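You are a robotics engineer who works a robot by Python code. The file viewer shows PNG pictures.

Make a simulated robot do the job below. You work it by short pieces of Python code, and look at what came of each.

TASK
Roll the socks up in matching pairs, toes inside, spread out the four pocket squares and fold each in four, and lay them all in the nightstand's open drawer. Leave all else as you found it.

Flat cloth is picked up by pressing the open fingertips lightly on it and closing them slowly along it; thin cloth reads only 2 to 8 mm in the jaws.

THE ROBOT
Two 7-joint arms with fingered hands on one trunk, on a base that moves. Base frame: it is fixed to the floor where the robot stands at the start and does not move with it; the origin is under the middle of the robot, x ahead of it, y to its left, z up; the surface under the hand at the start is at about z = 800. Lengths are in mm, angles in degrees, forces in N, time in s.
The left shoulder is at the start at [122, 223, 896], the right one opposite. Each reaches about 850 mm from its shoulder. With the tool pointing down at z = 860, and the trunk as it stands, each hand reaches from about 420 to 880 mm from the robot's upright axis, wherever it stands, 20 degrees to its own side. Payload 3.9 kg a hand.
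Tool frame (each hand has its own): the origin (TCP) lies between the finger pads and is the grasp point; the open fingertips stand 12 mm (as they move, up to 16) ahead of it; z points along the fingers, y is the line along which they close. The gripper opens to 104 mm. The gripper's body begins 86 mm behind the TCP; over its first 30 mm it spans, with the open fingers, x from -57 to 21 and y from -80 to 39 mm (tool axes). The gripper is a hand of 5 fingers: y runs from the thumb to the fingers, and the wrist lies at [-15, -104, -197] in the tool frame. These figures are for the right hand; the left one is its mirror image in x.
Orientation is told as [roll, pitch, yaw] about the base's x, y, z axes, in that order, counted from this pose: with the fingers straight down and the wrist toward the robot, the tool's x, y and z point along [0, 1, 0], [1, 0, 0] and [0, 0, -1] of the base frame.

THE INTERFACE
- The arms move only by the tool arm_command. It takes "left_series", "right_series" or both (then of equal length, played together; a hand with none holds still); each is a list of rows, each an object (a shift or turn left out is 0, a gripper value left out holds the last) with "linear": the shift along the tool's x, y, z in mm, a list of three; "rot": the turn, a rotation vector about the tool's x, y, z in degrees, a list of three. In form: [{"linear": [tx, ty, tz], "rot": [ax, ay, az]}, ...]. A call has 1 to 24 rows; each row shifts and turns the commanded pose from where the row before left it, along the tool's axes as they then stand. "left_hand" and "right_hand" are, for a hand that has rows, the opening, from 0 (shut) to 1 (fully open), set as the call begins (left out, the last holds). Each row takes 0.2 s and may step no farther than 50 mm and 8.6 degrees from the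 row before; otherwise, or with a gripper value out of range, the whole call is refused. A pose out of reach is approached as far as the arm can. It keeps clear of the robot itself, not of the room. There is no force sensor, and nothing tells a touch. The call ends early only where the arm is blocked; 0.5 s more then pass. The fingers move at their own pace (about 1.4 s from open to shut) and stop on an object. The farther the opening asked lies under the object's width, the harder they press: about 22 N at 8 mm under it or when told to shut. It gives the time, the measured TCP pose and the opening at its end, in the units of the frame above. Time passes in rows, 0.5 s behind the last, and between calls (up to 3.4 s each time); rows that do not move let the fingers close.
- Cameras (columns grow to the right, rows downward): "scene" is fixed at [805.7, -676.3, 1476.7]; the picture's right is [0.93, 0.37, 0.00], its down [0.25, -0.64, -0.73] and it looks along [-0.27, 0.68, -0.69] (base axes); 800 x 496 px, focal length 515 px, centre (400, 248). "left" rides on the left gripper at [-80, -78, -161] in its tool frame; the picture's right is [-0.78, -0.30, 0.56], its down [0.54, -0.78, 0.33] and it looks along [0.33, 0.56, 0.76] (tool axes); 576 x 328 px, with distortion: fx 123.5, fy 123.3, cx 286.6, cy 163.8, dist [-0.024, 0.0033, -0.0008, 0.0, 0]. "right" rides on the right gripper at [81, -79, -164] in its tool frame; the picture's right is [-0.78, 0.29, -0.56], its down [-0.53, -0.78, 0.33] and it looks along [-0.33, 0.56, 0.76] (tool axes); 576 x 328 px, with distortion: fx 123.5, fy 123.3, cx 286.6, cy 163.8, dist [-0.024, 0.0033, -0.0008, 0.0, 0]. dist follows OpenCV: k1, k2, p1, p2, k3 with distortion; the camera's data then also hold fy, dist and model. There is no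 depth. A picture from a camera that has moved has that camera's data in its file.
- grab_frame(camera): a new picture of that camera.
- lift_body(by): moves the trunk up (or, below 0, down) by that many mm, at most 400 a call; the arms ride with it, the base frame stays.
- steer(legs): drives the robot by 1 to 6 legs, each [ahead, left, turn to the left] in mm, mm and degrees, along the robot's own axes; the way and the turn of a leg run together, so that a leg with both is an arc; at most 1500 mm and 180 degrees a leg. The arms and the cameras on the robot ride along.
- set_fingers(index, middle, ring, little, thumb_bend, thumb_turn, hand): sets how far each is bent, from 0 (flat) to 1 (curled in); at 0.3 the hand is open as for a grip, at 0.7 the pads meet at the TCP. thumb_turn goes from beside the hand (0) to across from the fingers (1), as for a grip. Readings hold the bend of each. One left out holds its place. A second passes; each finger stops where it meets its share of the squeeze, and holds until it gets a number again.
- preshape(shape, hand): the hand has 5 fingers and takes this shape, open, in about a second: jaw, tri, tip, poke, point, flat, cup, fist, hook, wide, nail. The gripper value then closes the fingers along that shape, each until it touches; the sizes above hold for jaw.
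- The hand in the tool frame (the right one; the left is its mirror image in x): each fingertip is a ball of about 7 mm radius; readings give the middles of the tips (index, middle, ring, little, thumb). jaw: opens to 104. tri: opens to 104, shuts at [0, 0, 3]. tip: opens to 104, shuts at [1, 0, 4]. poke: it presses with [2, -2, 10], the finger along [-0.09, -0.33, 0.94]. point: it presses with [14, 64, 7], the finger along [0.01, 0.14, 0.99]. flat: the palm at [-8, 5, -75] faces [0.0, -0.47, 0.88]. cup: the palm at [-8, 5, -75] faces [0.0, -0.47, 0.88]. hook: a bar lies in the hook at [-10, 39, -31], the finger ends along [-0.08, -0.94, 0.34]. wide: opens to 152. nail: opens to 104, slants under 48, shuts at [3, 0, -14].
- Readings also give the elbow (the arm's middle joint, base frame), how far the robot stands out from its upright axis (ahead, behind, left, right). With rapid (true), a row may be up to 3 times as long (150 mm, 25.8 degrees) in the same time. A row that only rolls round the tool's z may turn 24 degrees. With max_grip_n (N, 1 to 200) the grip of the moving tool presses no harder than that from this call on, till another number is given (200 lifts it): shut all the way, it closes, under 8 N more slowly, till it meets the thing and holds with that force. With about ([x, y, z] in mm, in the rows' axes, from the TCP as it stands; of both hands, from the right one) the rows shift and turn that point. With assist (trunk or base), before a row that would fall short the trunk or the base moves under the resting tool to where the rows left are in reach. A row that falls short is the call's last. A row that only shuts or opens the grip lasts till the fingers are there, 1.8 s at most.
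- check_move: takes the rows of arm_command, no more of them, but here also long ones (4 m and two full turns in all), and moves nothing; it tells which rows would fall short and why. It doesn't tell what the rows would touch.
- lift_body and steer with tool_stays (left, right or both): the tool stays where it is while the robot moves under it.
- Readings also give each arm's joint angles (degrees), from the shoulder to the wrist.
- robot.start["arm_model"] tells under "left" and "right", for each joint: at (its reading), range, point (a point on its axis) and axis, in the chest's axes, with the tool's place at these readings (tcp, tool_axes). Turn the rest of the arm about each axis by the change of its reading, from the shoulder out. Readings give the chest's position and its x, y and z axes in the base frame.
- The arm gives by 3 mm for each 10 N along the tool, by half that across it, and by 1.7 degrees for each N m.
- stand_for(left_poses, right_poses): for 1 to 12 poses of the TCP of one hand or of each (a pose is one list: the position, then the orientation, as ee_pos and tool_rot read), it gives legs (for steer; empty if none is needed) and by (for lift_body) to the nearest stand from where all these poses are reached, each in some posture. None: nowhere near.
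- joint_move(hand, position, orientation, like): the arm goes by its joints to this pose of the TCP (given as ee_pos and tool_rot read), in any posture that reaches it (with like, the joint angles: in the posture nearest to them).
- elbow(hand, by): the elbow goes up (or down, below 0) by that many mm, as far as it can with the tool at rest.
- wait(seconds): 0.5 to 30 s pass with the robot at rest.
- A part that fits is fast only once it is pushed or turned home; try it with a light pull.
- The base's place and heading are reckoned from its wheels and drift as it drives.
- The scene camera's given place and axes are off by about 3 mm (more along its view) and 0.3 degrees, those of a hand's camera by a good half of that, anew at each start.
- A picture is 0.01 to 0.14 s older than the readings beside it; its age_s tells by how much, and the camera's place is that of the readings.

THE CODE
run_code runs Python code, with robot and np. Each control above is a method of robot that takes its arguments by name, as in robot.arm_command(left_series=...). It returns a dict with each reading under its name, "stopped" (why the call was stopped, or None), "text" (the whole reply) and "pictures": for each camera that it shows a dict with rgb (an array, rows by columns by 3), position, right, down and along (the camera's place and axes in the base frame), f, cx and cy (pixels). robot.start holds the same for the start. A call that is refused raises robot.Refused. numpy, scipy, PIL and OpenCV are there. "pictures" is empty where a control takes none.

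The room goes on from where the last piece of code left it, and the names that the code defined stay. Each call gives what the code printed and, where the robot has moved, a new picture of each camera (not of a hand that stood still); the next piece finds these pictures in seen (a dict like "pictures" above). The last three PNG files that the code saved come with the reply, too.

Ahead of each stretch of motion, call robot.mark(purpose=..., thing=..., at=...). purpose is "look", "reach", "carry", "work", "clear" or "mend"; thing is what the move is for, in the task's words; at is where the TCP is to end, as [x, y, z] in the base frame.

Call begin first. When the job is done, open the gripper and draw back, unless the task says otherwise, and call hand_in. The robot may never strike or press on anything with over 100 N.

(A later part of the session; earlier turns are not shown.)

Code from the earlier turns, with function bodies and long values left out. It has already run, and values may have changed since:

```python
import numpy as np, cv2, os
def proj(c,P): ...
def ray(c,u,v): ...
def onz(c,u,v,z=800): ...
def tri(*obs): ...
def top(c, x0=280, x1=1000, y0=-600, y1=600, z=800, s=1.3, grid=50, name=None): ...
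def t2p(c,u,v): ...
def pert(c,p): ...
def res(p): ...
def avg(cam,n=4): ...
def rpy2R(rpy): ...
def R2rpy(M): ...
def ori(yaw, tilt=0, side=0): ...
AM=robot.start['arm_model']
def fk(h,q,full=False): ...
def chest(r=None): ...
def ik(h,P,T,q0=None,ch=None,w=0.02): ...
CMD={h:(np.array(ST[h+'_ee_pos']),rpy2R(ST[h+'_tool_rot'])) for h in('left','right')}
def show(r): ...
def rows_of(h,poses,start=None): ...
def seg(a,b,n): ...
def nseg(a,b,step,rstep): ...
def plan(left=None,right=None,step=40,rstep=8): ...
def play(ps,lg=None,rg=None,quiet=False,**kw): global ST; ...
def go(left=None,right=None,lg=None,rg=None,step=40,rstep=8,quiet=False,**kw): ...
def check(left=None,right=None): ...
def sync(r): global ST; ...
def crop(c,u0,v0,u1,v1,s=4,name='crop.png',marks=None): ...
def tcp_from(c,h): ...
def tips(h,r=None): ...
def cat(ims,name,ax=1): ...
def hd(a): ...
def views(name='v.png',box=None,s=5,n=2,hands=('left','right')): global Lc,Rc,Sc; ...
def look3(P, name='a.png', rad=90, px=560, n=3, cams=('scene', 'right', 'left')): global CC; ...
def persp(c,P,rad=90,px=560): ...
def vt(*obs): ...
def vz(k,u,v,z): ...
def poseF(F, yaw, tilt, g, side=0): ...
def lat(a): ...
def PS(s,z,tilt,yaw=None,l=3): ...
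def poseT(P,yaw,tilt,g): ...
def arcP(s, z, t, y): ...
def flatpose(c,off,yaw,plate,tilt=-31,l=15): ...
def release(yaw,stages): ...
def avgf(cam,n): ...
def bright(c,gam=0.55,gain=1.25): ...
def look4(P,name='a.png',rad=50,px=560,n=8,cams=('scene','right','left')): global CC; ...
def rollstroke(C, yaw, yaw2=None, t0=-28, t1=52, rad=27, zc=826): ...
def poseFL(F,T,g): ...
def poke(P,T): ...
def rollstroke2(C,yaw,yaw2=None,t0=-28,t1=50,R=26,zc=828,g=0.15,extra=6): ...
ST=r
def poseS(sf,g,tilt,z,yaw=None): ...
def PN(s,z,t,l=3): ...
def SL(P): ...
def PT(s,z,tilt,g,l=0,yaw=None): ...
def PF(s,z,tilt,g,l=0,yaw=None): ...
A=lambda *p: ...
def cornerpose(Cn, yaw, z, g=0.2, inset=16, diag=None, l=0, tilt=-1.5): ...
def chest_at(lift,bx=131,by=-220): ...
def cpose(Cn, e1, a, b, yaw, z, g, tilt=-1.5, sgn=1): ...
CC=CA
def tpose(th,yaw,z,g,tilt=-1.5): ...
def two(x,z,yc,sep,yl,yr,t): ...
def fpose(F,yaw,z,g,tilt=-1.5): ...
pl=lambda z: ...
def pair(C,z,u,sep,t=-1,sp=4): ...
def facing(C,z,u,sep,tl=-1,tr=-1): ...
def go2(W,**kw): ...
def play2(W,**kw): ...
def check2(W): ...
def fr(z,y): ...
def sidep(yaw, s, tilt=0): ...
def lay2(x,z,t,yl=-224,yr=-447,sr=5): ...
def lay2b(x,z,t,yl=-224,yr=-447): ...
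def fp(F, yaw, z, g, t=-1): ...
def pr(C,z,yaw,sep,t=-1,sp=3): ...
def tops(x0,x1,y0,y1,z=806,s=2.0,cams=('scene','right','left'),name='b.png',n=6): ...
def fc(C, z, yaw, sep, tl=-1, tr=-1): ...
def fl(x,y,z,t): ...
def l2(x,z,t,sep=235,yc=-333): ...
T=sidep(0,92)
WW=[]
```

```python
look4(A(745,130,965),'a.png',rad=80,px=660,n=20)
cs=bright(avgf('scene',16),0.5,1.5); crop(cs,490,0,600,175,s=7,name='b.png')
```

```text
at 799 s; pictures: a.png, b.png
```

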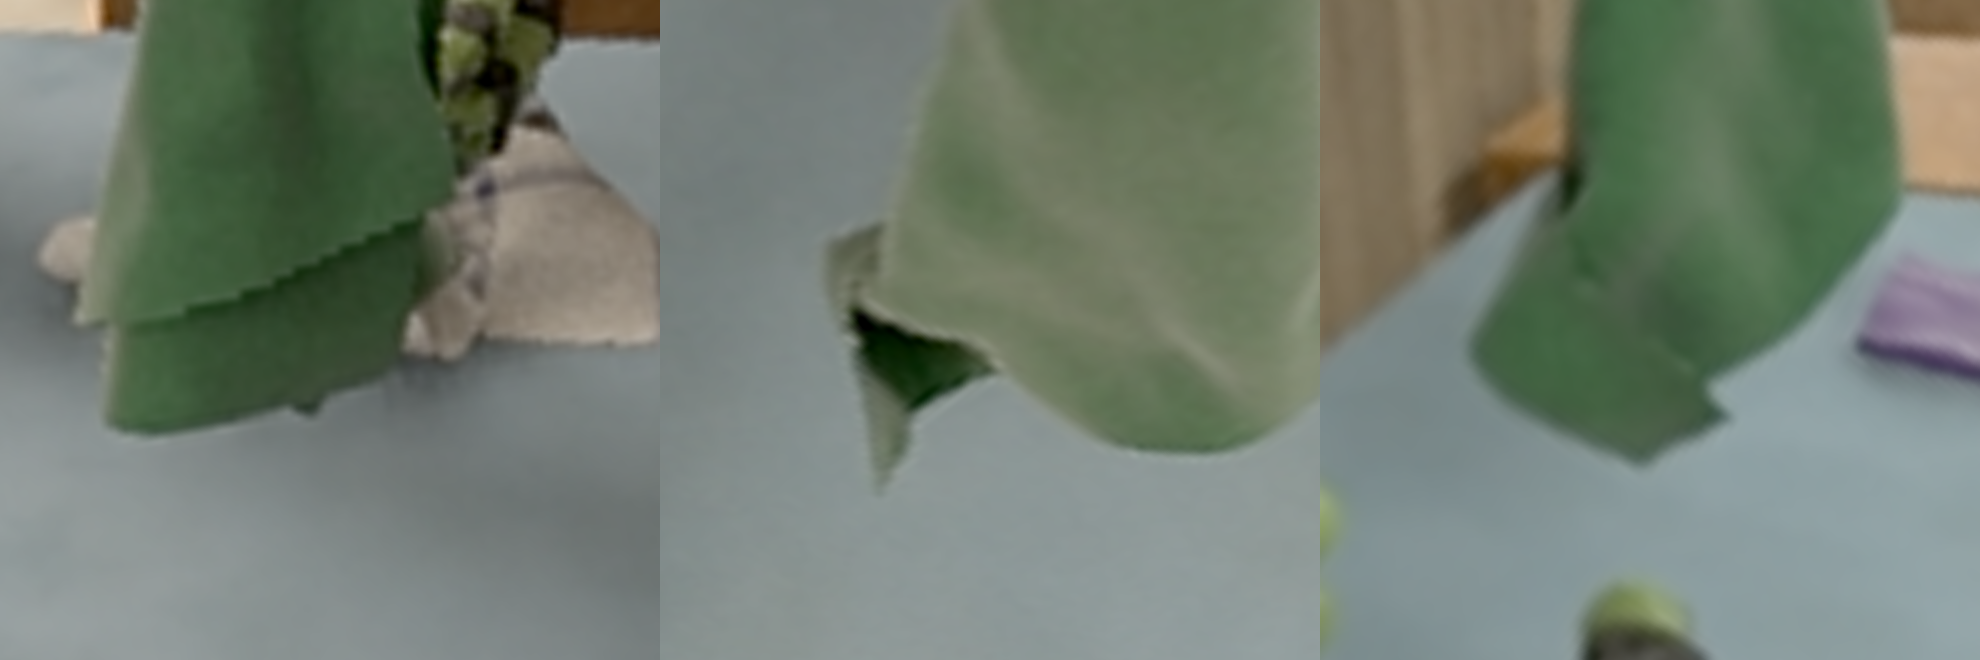

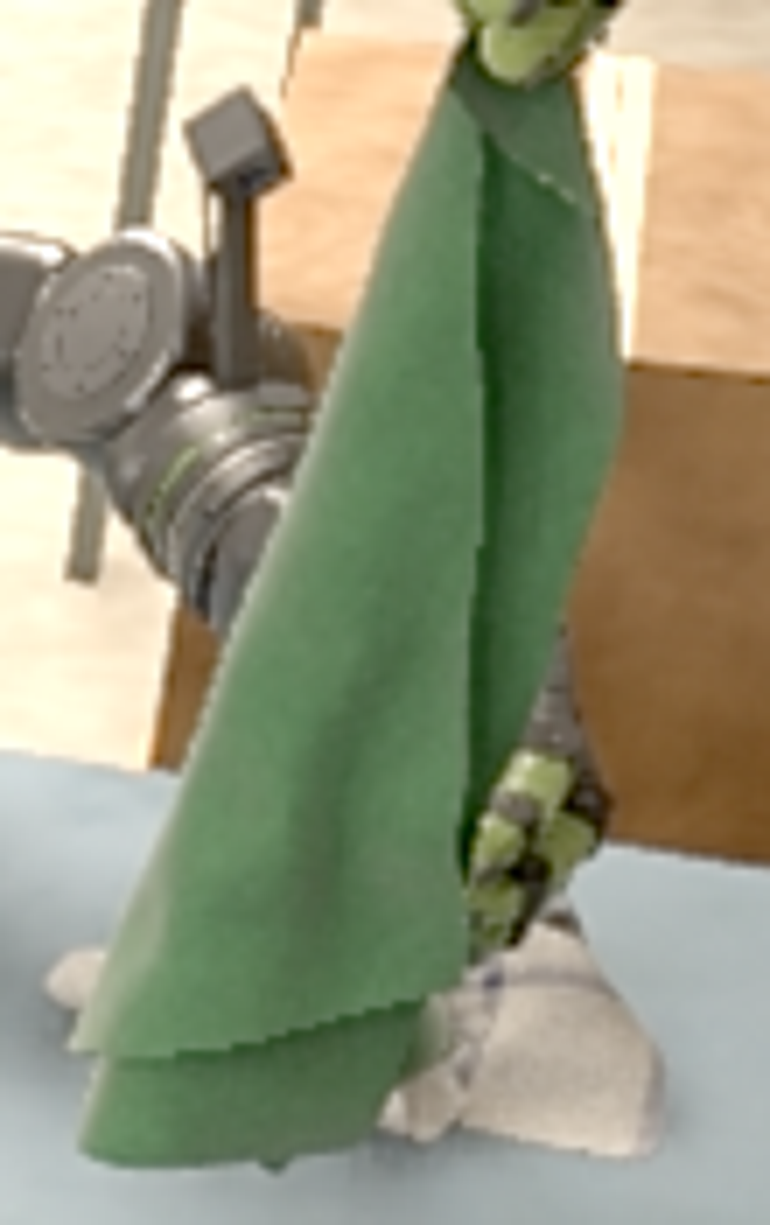

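```python
Pn=A(750,89,1231)
for nm,o in [('tip',(('left',1642,465),('right',882,492),('scene',312,415))),('tip lr',(('left',1642,465),('right',882,492))),('t2',(('left',1727,417),('right',882,492))),('t2b',(('left',1727,417),('right',990,372))),('bulge',(('left',1470,350),('right',828,248))),('link',(('left',1580,280),('right',855,305))),('t2s',(('left',1727,417),('scene',125,432))),('tips',(('left',1642,465),('scene',312,415))),('tip r2',(('left',1642,465),('right',912,412)))]:
    P,e=vt(*o); print(nm,P,e,round(np.linalg.norm(P-Pn)))
cl=bright(avgf('left',24),0.5,1.5); crop(cl,300,150,380,215,s=14,name='b.png')
cr=bright(avgf('right',24),0.5,1.5); crop(cr,155,195,235,270,s=13,name='c.png')
```

```text
tip [734.5 157.6 931.6] [11.7, 12.9, 9.2] 308
tip lr [727.  168.1 949.7] [7.1, 7.1] 293
t2 [715.4 167.5 965.6] [0.2, 0.2] 279
t2b [732.4 131.3 947.3] [7.9, 7.9] 287
bulge [777.7 160.6 968.5] [0.3, 0.3] 273
link [751.7 159.9 989.1] [0.8, 0.8] 252
t2s [710.8 123.1 940.9] [15.7, 15.7] 295
tips [741.5 140.9 933.5] [1.9, 1.9] 302
tip r2 [739.3 153.  941.3] [0.0, 0.0] 297
at 799 s; pictures: b.png, c.png
```

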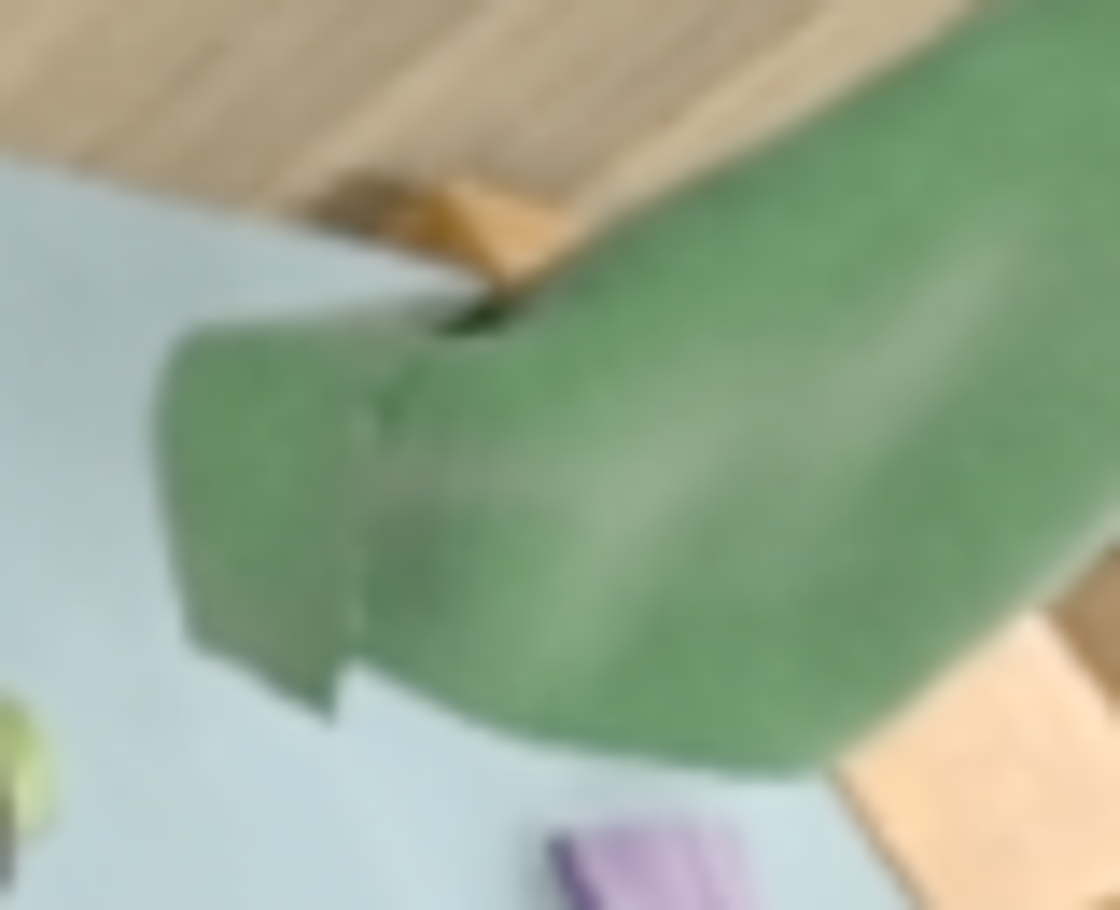

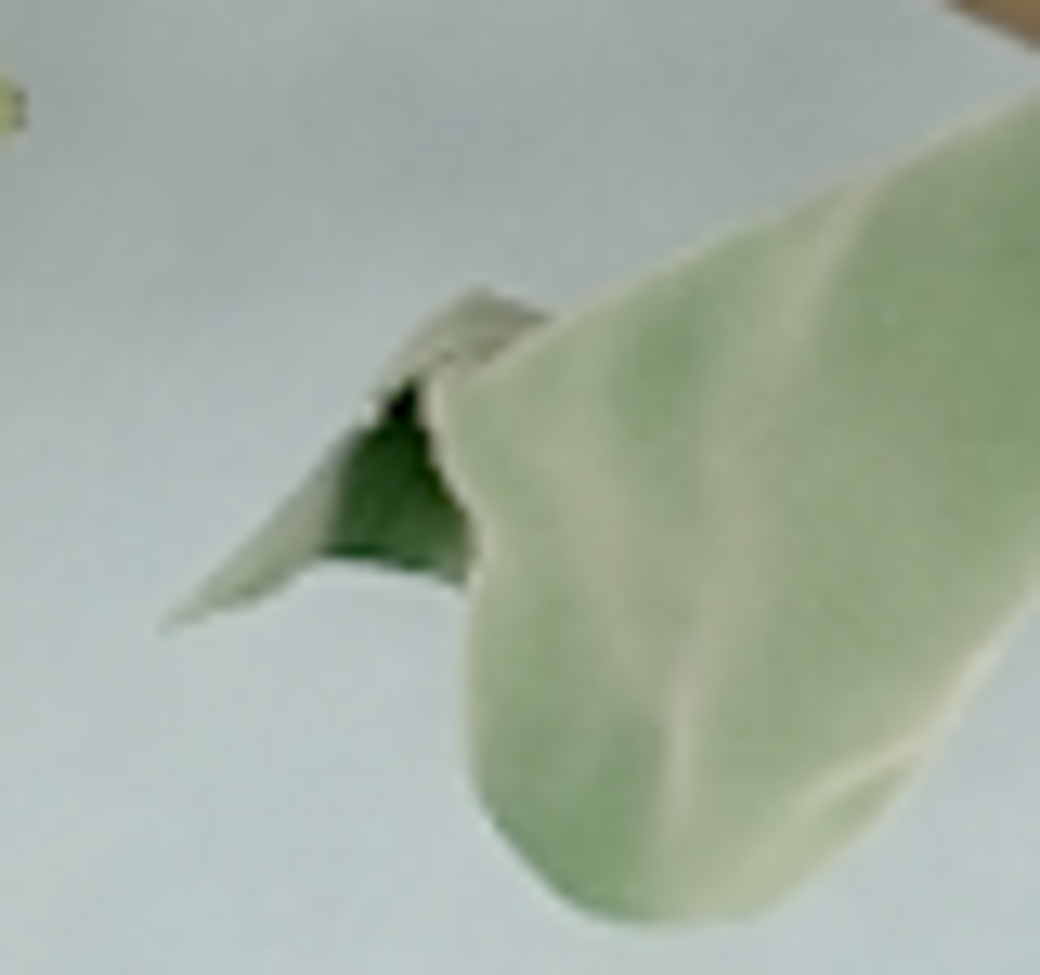

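```python
robot.mark(purpose='reach',thing='green pocket square',at=[708,222,968])
WW=[((A(706,224,968),sidep(35,-88)),(A(715,90,1235),sidep(-45,-5,-25)))]
if check2(WW):
    go2(WW,lg=.34,rstep=6,step=14)
    robot.wait(seconds=1.0)
```

```text
every row is in reach
left fingertips at the last pose, as now bent (base frame): [[732.0, 237.0, 975.0], [731.0, 238.0, 958.0], [729.0, 241.0, 941.0], [723.0, 253.0, 927.0], [683.0, 204.0, 969.0]]
right fingertips at the last pose, as now bent (base frame): [[724.0, 89.0, 1233.0], [710.0, 78.0, 1234.0], [695.0, 69.0, 1238.0], [683.0, 62.0, 1251.0], [711.0, 90.0, 1229.0]]
t 801.0 stopped stopped in row 7 (left hand): the arm was blocked; the commanded pose is now the measured one
left [719.7, 235.4, 971.6] [-82.7, -1.6, 21.6] w 35.6 err [13.7 11.4  3.6] bend [0.56, 0.57, 0.56, 0.56, 0.56, 1.0] q [38, 36, -36, 110, 22, -30, 110]
right [728.3, 88.8, 1236.4] [-5.1, -25.1, -25.6] w 0.0 err [13.3 -1.2  1.4] bend [0.67, 0.71, 0.72, 0.72, 0.7, 1.0] q [145, 6, -114, 73, 79, -88, 81]
t: 801.0
left_ee_pos: [719.7, 235.4, 971.6]
left_tool_rot: [-82.7, -1.6, 21.6]
left_grip_width: 35.6
left_shape: jaw
left_bend: [0.56, 0.57, 0.56, 0.56, 0.56, 1.0]
left_fingertips: [[-5.7, 25.5, 4.0], [11.6, 25.3, 3.7], [27.6, 25.6, -0.2], [42.3, 27.1, -11.7], [0.4, -26.0, 3.0]]
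left_joint angles: [38.2, 35.5, -35.5, 110.2, 21.7, -30.1, 110.4]
left_elbow: [336.0, 570.0, 878.0]
right_ee_pos: [728.3, 88.8, 1236.4]
right_tool_rot: [-5.1, -25.1, -25.6]
right_grip_width: 0.0
right_shape: jaw
right_bend: [0.67, 0.71, 0.72, 0.72, 0.7, 1.0]
right_fingertips: [[6.4, 5.0, 5.6], [-10.5, 3.0, 4.2], [-28.0
Traceback (most recent call last):
  File "code283", line 4, in <module>
    go2(WW,lg=.34,rstep=6,step=14)
    ~~~^^^^^^^^^^^^^^^^^^^^^^^^^^^
  File "code166", line 4, in go2
    def go2(W,**kw): return go(left=[w[0] for w in W],right=[w[1] for w in W],**kw)
                            ~~^^^^^^^^^^^^^^^^^^^^^^^^^^^^^^^^^^^^^^^^^^^^^^^^^^^^^
  File "code4", line 78, in go
    return play(plan(left,right,step,rstep),lg,rg,quiet,**kw)
  File "code4", line 73, in play
    raise RuntimeError('stopped')
RuntimeError: stopped
at 801 s; pictures: scene, right, left
```

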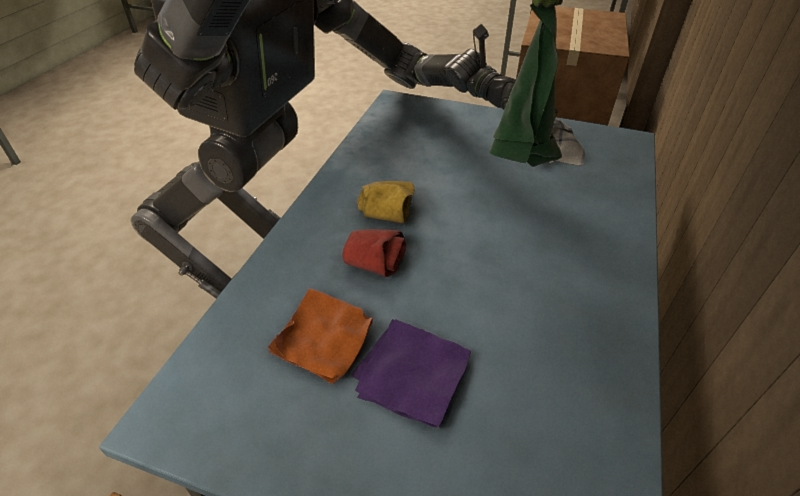

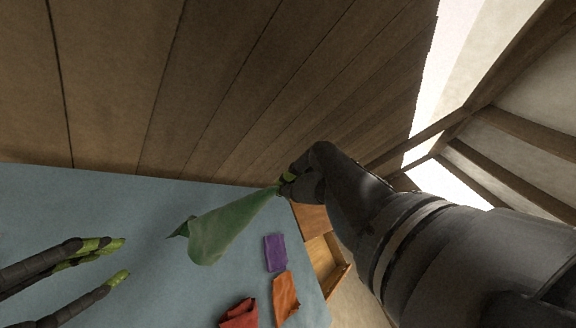

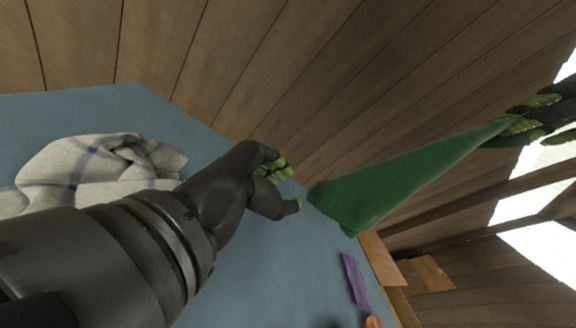

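```python
look4(A(750,160,965),'a.png',rad=60,px=640,n=14)
```

```text
at 802 s; pictures: a.png
```

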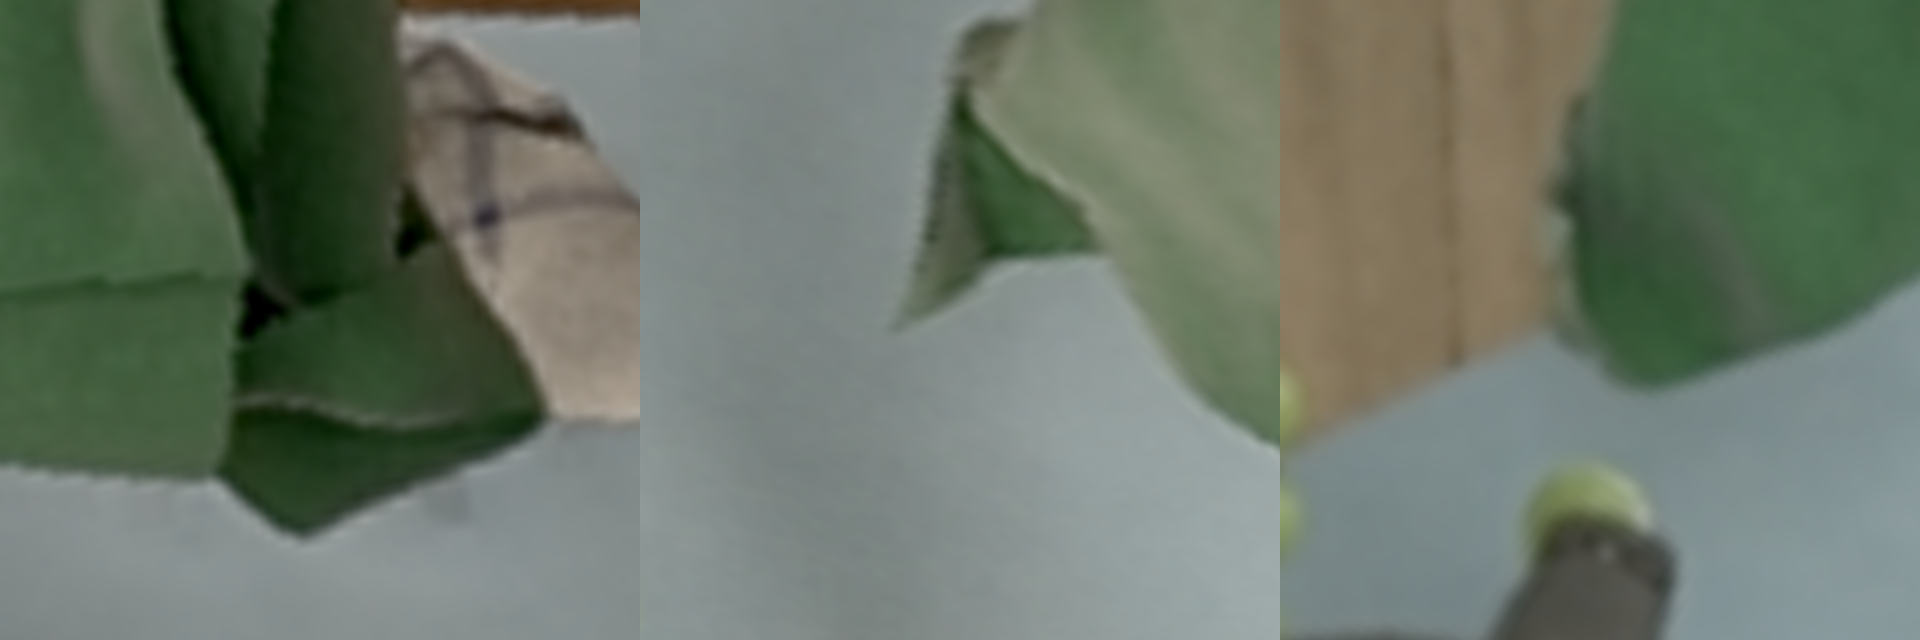

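```python
robot.mark(purpose='mend',thing='green pocket square',at=[720,235,972])
r=robot.elbow(hand='left',by=170); sync(r); print(r['stopped'],r['left_elbow'],r['left_joint angles'],r['left_ee_pos'],r['left_tool_rot'],r['right_elbow'],r['t'])
print({k:np.round(v[0],1) for k,v in CMD.items()})
look4(A(760,160,965),'a.png',rad=60,px=640,n=14)
```

```text
None [378.0, 629.0, 1002.0] [68.7, 50.6, -78.0, 110.4, -14.5, -28.2, 171.3] [719.7, 235.5, 971.7] [-82.7, -1.6, 21.6] [387.0, -75.0, 1344.0] 804.1
{'left': array([719.7, 235.5, 971.7]), 'right': array([ 728.7,   89. , 1236.1])}
at 804 s; pictures: scene, a.png
```

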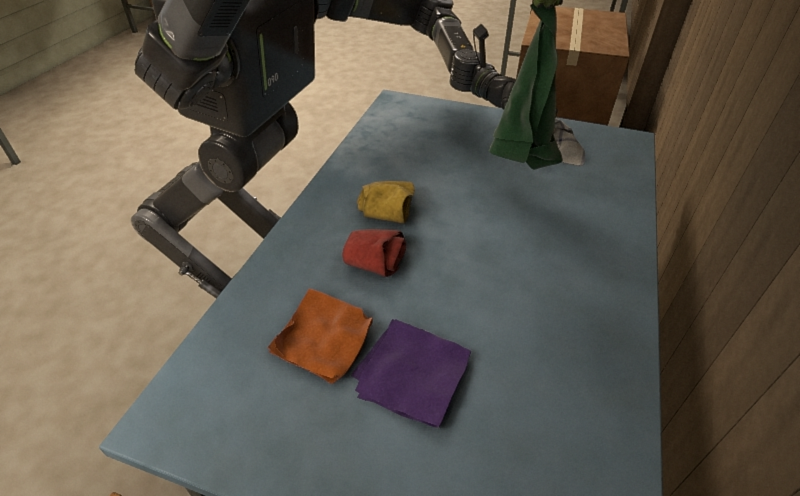

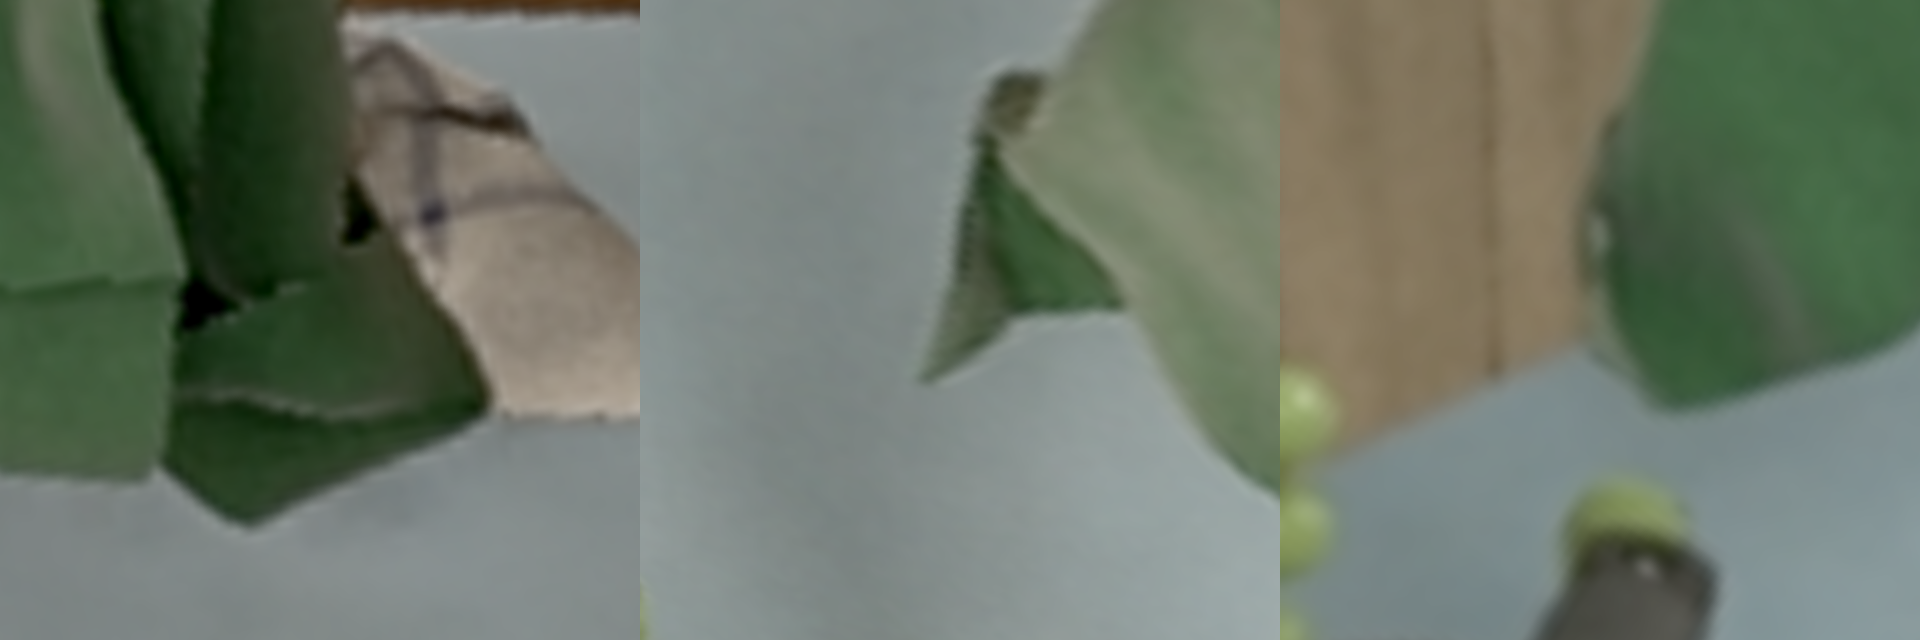

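```python
import inspect
print(CMD)
look4(A(740,165,965),rad=70,px=640)
```

```text
{'left': (array([719.7, 235.5, 971.7]), array([[-0.02102515,  0.92941398,  0.36843941],
       [ 0.12833701,  0.36798103, -0.92093408],
       [-0.99150772,  0.02792164, -0.12701507]])), 'right': (array([ 728.7,   89. , 1236.1]), array([[ 0.46497957,  0.8166714 ,  0.34182134],
       [ 0.88150885, -0.39128337, -0.26427158],
       [-0.08207404,  0.42419942, -0.90184184]]))}
at 804 s; pictures: a.png
```

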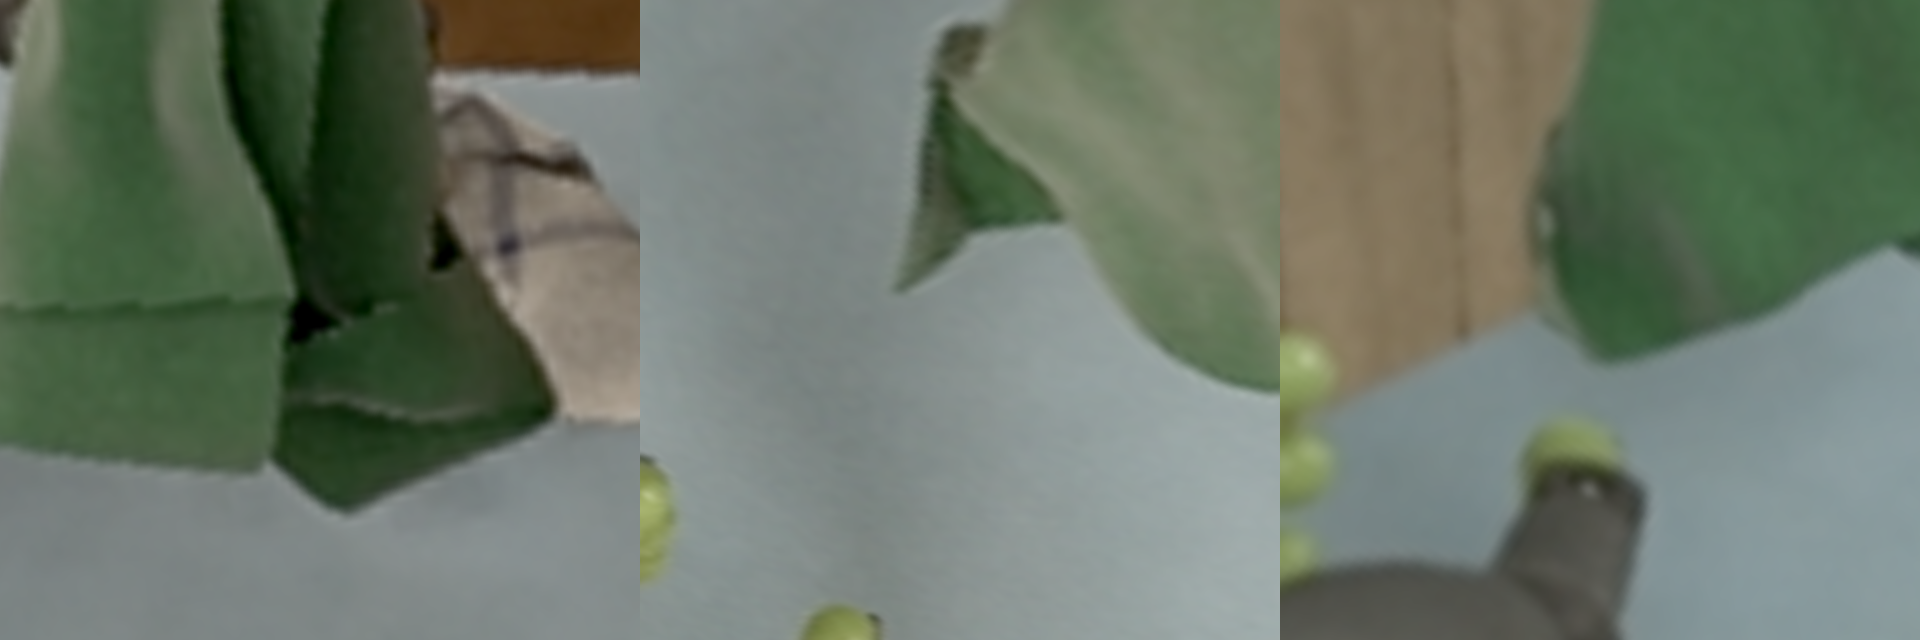

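```python
from PIL import Image
for k in ('scene','right','left'):
    c=CC[k]
    im=Image.fromarray(np.clip(c['rgb'],0,255).astype('uint8'))
    im.resize((im.width*2,im.height*2),Image.LANCZOS).save(k+'_.png')
print(tips('left').round(0)); print(tips('right').round(0))
print({k:v for k,v in ST.items() if k not in('pictures','text')})
```

```text
[[745. 240. 978.]
 [744. 243. 960.]
 [743. 249. 945.]
 [740. 262. 932.]
 [697. 223. 970.]]
[[ 738.   91. 1233.]
 [ 728.   77. 1234.]
 [ 716.   64. 1239.]
 [ 706.   53. 1251.]
 [ 725.   89. 1229.]]
{'stopped': None, 't': 804.1, 'left_ee_pos': [719.7, 235.5, 971.7], 'left_tool_rot': [-82.7, -1.6, 21.6], 'left_grip_width': 35.6, 'left_shape': 'jaw', 'left_bend': [0.56, 0.57, 0.56, 0.56, 0.56, 1.0], 'left_fingertips': [[-5.7, 25.5, 4.0], [11.6, 25.3, 3.7], [27.6, 25.6, -0.2], [42.3, 27.1, -11.7], [0.4, -26.0, 3.0]], 'left_joint angles': [68.7, 50.6, -78.0, 110.4, -14.5, -28.2, 171.3], 'left_elbow': [378.0, 629.0, 1002.0], 'left hand out of reach, approached as far as the arm can': 'row 1', 'right_ee_pos': [728.7, 89.0, 1236.1], 'right_tool_rot': [-5.2, -25.1, -25.6], 'right_grip_width': 0.0, 'right_shape': 'jaw', 'right_bend': [0.67, 0.71, 0.72, 0.72, 0.7, 1.0], 'right_fingertips': [[6.4, 5.0, 5.6], [-10.5, 3.0, 4.2], [-28.0, 0.6, 0.0], [-43.3, 1.8, -12.2], [-1.2, -6.4, 4.7]], 'right_joint angles': [145.4, 6.3, -114.0, 72.8, 78.8, -87.6, 80.9], 'right_elbow': [387.0, -75.0, 1344.0], 'trunk travel left (down, up)': [-221.0, 171.0], 'robot x, y, heading': [130.5, 168.2, -0.7], 'stands out': [630.0, 410.0, 540.0, 320.0], 'chest position': [132.9, 170.4, 1104.5], 'chest axes': [[0.9941, -0.0146, -0.1072], [0.0146, 0.9999, -0.0011], [0.1072, -0.0005, 0.9942]]}
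at 804 s; pictures: scene_.png, right_.png, left_.png
```

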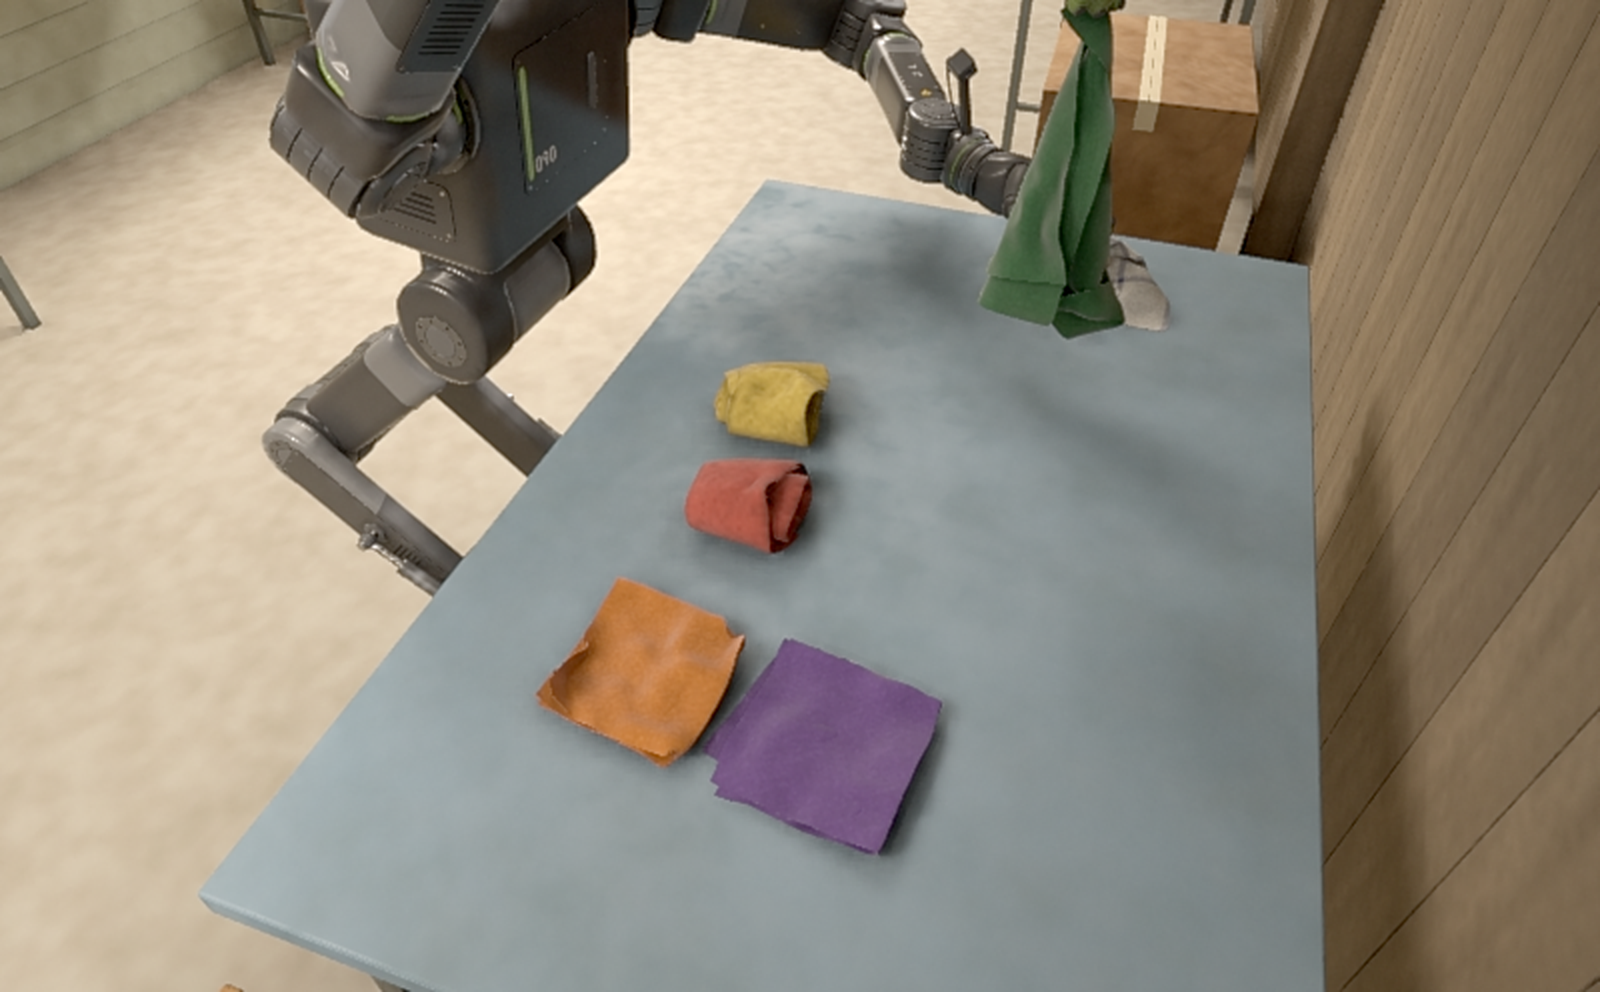

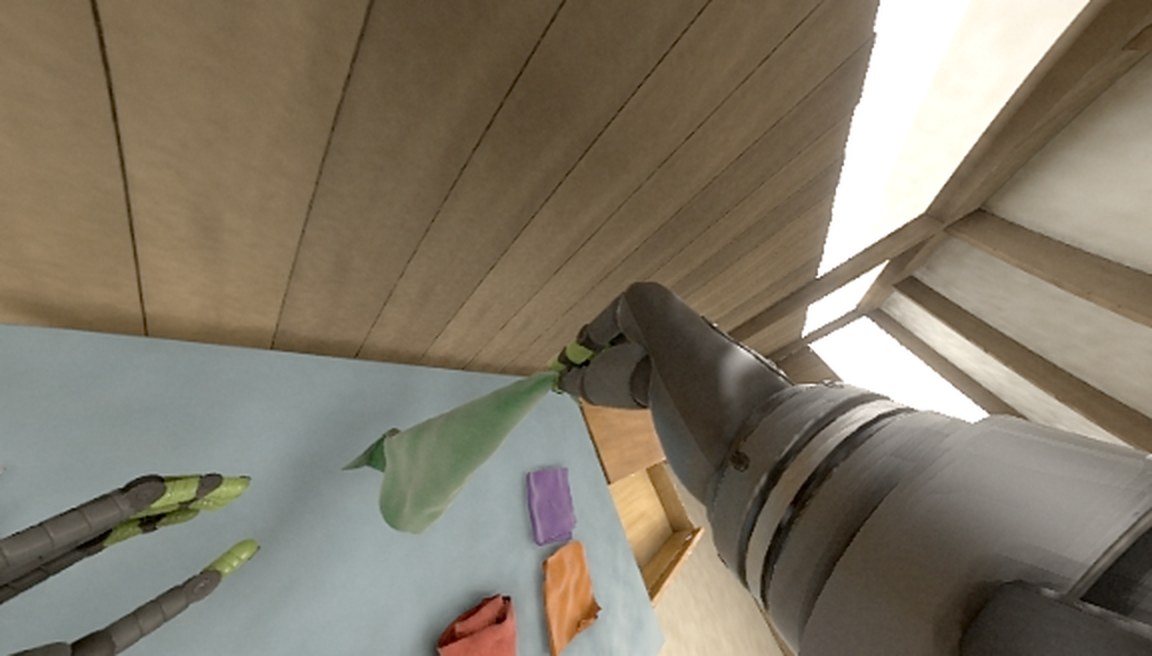

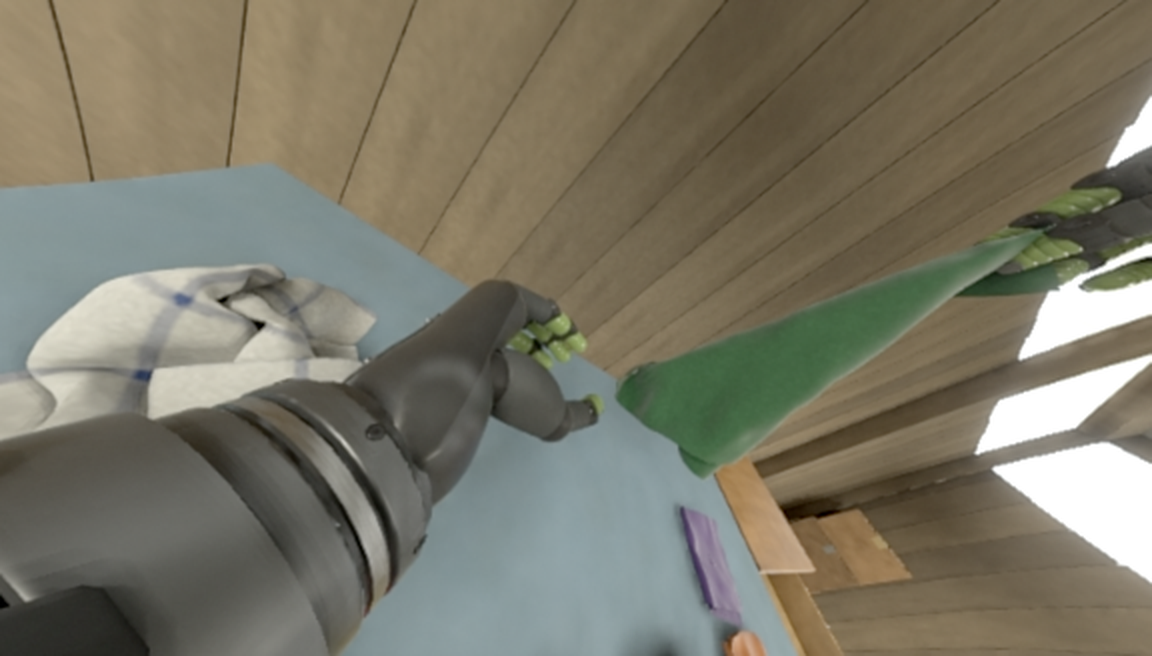

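```python
print('kink',vt(('scene',345,515),('left',1608,362)))
print('kink3',vt(('scene',345,515),('right',975,232),('left',1608,362)))
print('link',vt(('scene',340,322),('right',945,85)))
for p in [(1546,220),(1550,130),(1540,300),(1608,362)]:
    print('tip',p,vt(('right',897,292),('left',)+p))
for p in [(290,345),(290,400),(275,460),(345,515)]:
    print('tip scene',p,vt(('right',897,292),('scene',)+p))
print('bulge',vt(('scene',555,410),('right',962,25)))
print('Q?',vt(('scene',265,470),('left',1915,260)))
```

```text
kink (array([752.9, 137.9, 936.8]), [6.4, 6.4])
kink3 (array([756.1, 140.7, 936.7]), [10.0, 7.5, 3.7])
link (array([761.8, 138.2, 988. ]), [16.4, 16.4])
tip (1546, 220) (array([745.9, 176.1, 989.8]), [0.5, 0.5])
tip (1550, 130) (array([ 740.3,  179.8, 1010.4]), [0.0, 0.0])
tip (1540, 300) (array([751.6, 172.7, 969.2]), [0.7, 0.7])
tip (1608, 362) (array([748.9, 165.6, 953.8]), [9.1, 9.1])
tip scene (290, 345) (array([743.7, 169.5, 959.6]), [11.1, 11.1])
tip scene (290, 400) (array([745.5, 167.2, 947.4]), [12.7, 12.7])
tip scene (275, 460) (array([745.6, 164.3, 934.7]), [16.2, 16.2])
tip scene (345, 515) (array([755.8, 163.1, 919.3]), [10.4, 10.4])
bulge (array([793.8, 124.4, 970.5]), [1.3, 1.3])
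Q? (array([720. ,  87.6, 968.1]), [15.9, 15.9])
at 804 s; pictures: none, as the robot has not moved
```

```python
print(AM['left']['range']); print(AM['right']['range'])
for yaw in (0,8,15,22):
    for s in (-83,-70,-55):
        print(yaw,s,ik('left',A(762,158,965),sidep(yaw,s)))
print()
for yaw in (-27,-40,-50,-60):
    print(yaw,ik('right',A(729,89,1236),sidep(yaw,-5,-25)))
for P in (A(740,300,975),):
    for s in (-83,-70): print(ik('left',P,sidep(5,s)))
```

```text
[[-66.0, 170.0], [-23.0, 147.0], [-147.0, 147.0], [2.0, 144.0], [-164.0, 164.0], [-115.0, 115.0], [-172.0, 172.0]]
[[-66.0, 170.0], [-23.0, 147.0], [-147.0, 147.0], [2.0, 144.0], [-164.0, 164.0], [-115.0, 115.0], [-172.0, 172.0]]
0 -83 (array([ 78.,  36., -85.,  82.,   3.,   5., 158.]), 0.0, 0.0, array([ 441.,  564., 1017.]))
0 -70 (array([ 72.,  34., -67.,  85.,  80., -23.,  66.]), 0.0, 0.0, array([437., 555., 992.]))
0 -55 (array([ 84.,  33., -78.,  86.,  72., -32.,  75.]), 0.0, 0.0, array([ 455.,  552., 1044.]))
8 -83 (array([ 73.,  36., -79.,  89.,   2.,  -8., 156.]), 0.0, 0.0, array([432., 566., 995.]))
8 -70 (array([  93.,   36., -101.,   91.,   15.,  -13.,  153.]), 0.0, 0.0, array([ 451.,  567., 1083.]))
8 -55 (array([ 114.,   29., -123.,   91.,   35.,  -15.,  146.]), 0.0, 0.0, array([ 460.,  531., 1181.]))
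15 -83 (array([ 68.,  35., -73.,  94.,  -1., -19., 155.]), 0.0, 0.0, array([425., 562., 975.]))
15 -70 (array([ 87.,  36., -92.,  96.,  15., -26., 149.]), 0.0, 0.0, array([ 448.,  567., 1055.]))
15 -55 (array([  99.,   33., -101.,   95.,   39.,  -34.,  130.]), 0.0, 0.0, array([ 461.,  551., 1112.]))
22 -83 (array([ 65.,  33., -70.,  97.,  -6., -30., 156.]), 0.0, 0.0, array([422., 553., 957.]))
22 -70 (array([ 81.,  35., -85.,  99.,  12., -38., 149.]), 0.0, 0.0, array([ 447.,  560., 1030.]))
22 -55 (array([ 93.,  32., -92.,  98.,  33., -46., 133.]), 0.0, 0.0, array([ 463.,  546., 1084.]))

-27 (array([ 144.,    7., -112.,   72.,   77.,  -88.,   79.]), 0.0, 0.0, array([ 392.,  -77., 1338.]))
-40 (array([ 143.,   -1., -116.,   61.,   80.,  -96.,   83.]), 0.0, 0.0, array([ 398.,  -30., 1333.]))
-50 (array([ 140.,   -8., -119.,   49.,   82., -103.,   83.]), 0.0, 0.0, array([ 405.,    9., 1318.]))
-60 (array([ 135.,  -16., -121.,   31.,   79., -110.,   79.]), 0.0, 0.0, array([ 415.,   53., 1287.]))
(array([ 76.,  56., -83.,  91.,   3.,  12., 160.]), 0.0, 0.0, array([ 367.,  650., 1034.]))
(array([ 102.,   55., -111.,   94.,    5.,    7.,  163.]), 0.0, 0.0, array([ 381.,  647., 1113.]))
at 804 s; pictures: none, as the robot has not moved
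```

```python
Tl=sidep(17,-68)
Pg=A(762,156,966)-3.5*Tl[:,2]
robot.mark(purpose='reach',thing='green pocket square',at=list(map(float,Pg)))
r=go(left=[(Pg-30*Tl[:,2],Tl)],lg=.30,step=18,rstep=5)
print(r['left_elbow'],r['left_joint angles'])
```

```text
t 805.3 stopped None
left [753.3, 185.7, 978.1] [-68.0, -0.2, 16.9] w 30.4 err [ 0.4 -0.  -0.4] bend [0.58, 0.58, 0.58, 0.58, 0.59, 1.0] q [88, 41, -90, 101, 21, -30, 143]
right [728.9, 88.6, 1235.6] [-5.2, -25.1, -25.6] w 0.0 err [ 0.2 -0.4 -0.5] bend [0.67, 0.71, 0.72, 0.72, 0.7, 1.0] q [145, 6, -114, 73, 79, -88, 81]
[433.0, 589.0, 1065.0] [88.1, 41.4, -90.4, 101.4, 20.9, -29.6, 143.4]
at 805 s; pictures: scene, left
```

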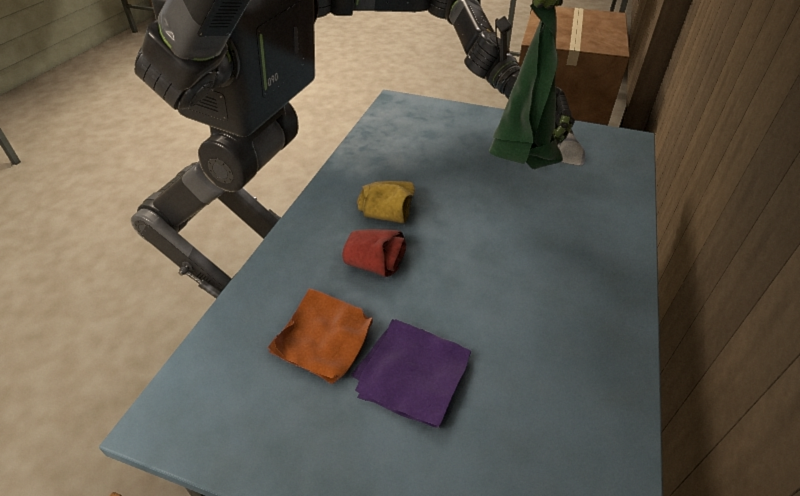

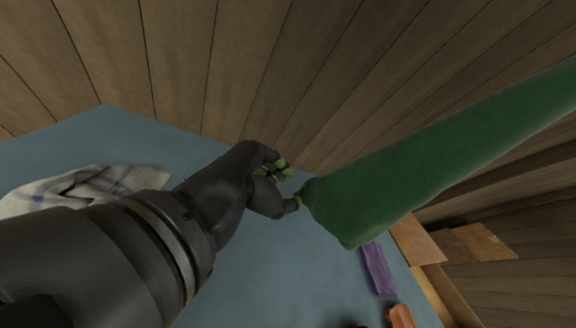

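```python
look4(A(755,165,965),rad=60,px=640); print(tips('left').round(0))
```

```text
[[777. 187. 983.]
 [774. 192. 967.]
 [772. 202. 952.]
 [770. 218. 944.]
 [731. 176. 977.]]
at 806 s; pictures: a.png
```

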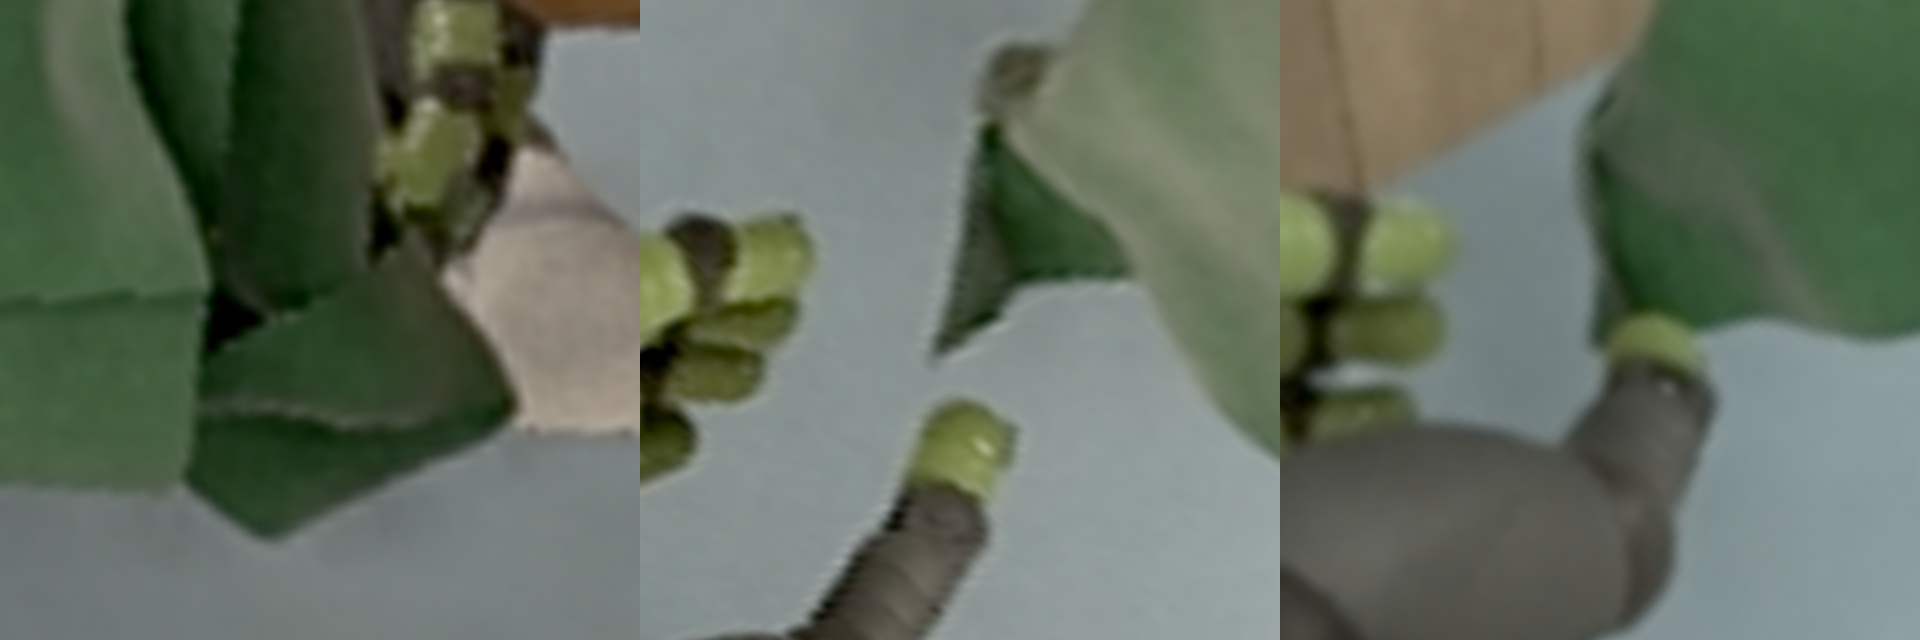

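```python
print('tip',vt(('right',935,360),('left',1597,345)))
print('thumb',vt(('right',968,448),('left',1655,358)))
print('index',vt(('right',775,255),('left',1412,245)))
for p in [(1590,150),(1580,200),(1600,270)]: print('link',p,vt(('right',990,122),('left',)+p))
print('kink',vt(('right',1015,285),('scene',272,543)))
print('link sc',vt(('right',990,122),('scene',265,322)),vt(('right',990,122),('scene',420,225)),vt(('right',990,122),('scene',370,265)))
```

```text
tip (array([749.1, 173.1, 968.3]), [1.0, 1.0])
thumb (array([728.6, 179.6, 983.8]), [0.2, 0.2])
index (array([777. , 190. , 984.9]), [0.4, 0.4])
link (1590, 150) (array([780.7, 142.2, 979.7]), [0.2, 0.2])
link (1580, 200) (array([788. , 137.7, 960.8]), [0.2, 0.2])
link (1600, 270) (array([796.2, 128.2, 931.1]), [3.3, 3.3])
kink (array([755.9, 143.9, 931.9]), [9.0, 9.0])
link sc (array([761.8, 141.1, 985.7]), [16.3, 16.3]) (array([774.3, 146.6, 997. ]), [0.1, 0.1]) (array([770.6, 144.5, 991.8]), [5.6, 5.6])
at 806 s; pictures: none, as the robot has not moved
```

```python
Pg=A(760,156,965)-3.5*Tl[:,2]
r=go(left=[(Pg,Tl)],step=11,quiet=True)
r=play(dict(left=[(Pg,Tl)]*5),lg=0,max_grip_n=7)
```

```text
t 809.0 stopped None
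left [759.1, 159.3, 966.3] [-68.0, -0.2, 16.9] w 0.0 err [ 0.   0.2 -0. ] bend [0.7, 0.71, 0.72, 0.72, 0.7, 1.0] q [85, 37, -89, 98, 18, -31, 144]
right [728.7, 88.7, 1235.9] [-5.2, -25.1, -25.6] w 0.0 err [ 0.  -0.3 -0.2] bend [0.67, 0.71, 0.72, 0.72, 0.7, 1.0] q [145, 6, -114, 73, 79, -88, 81]
at 809 s; pictures: scene, left
```

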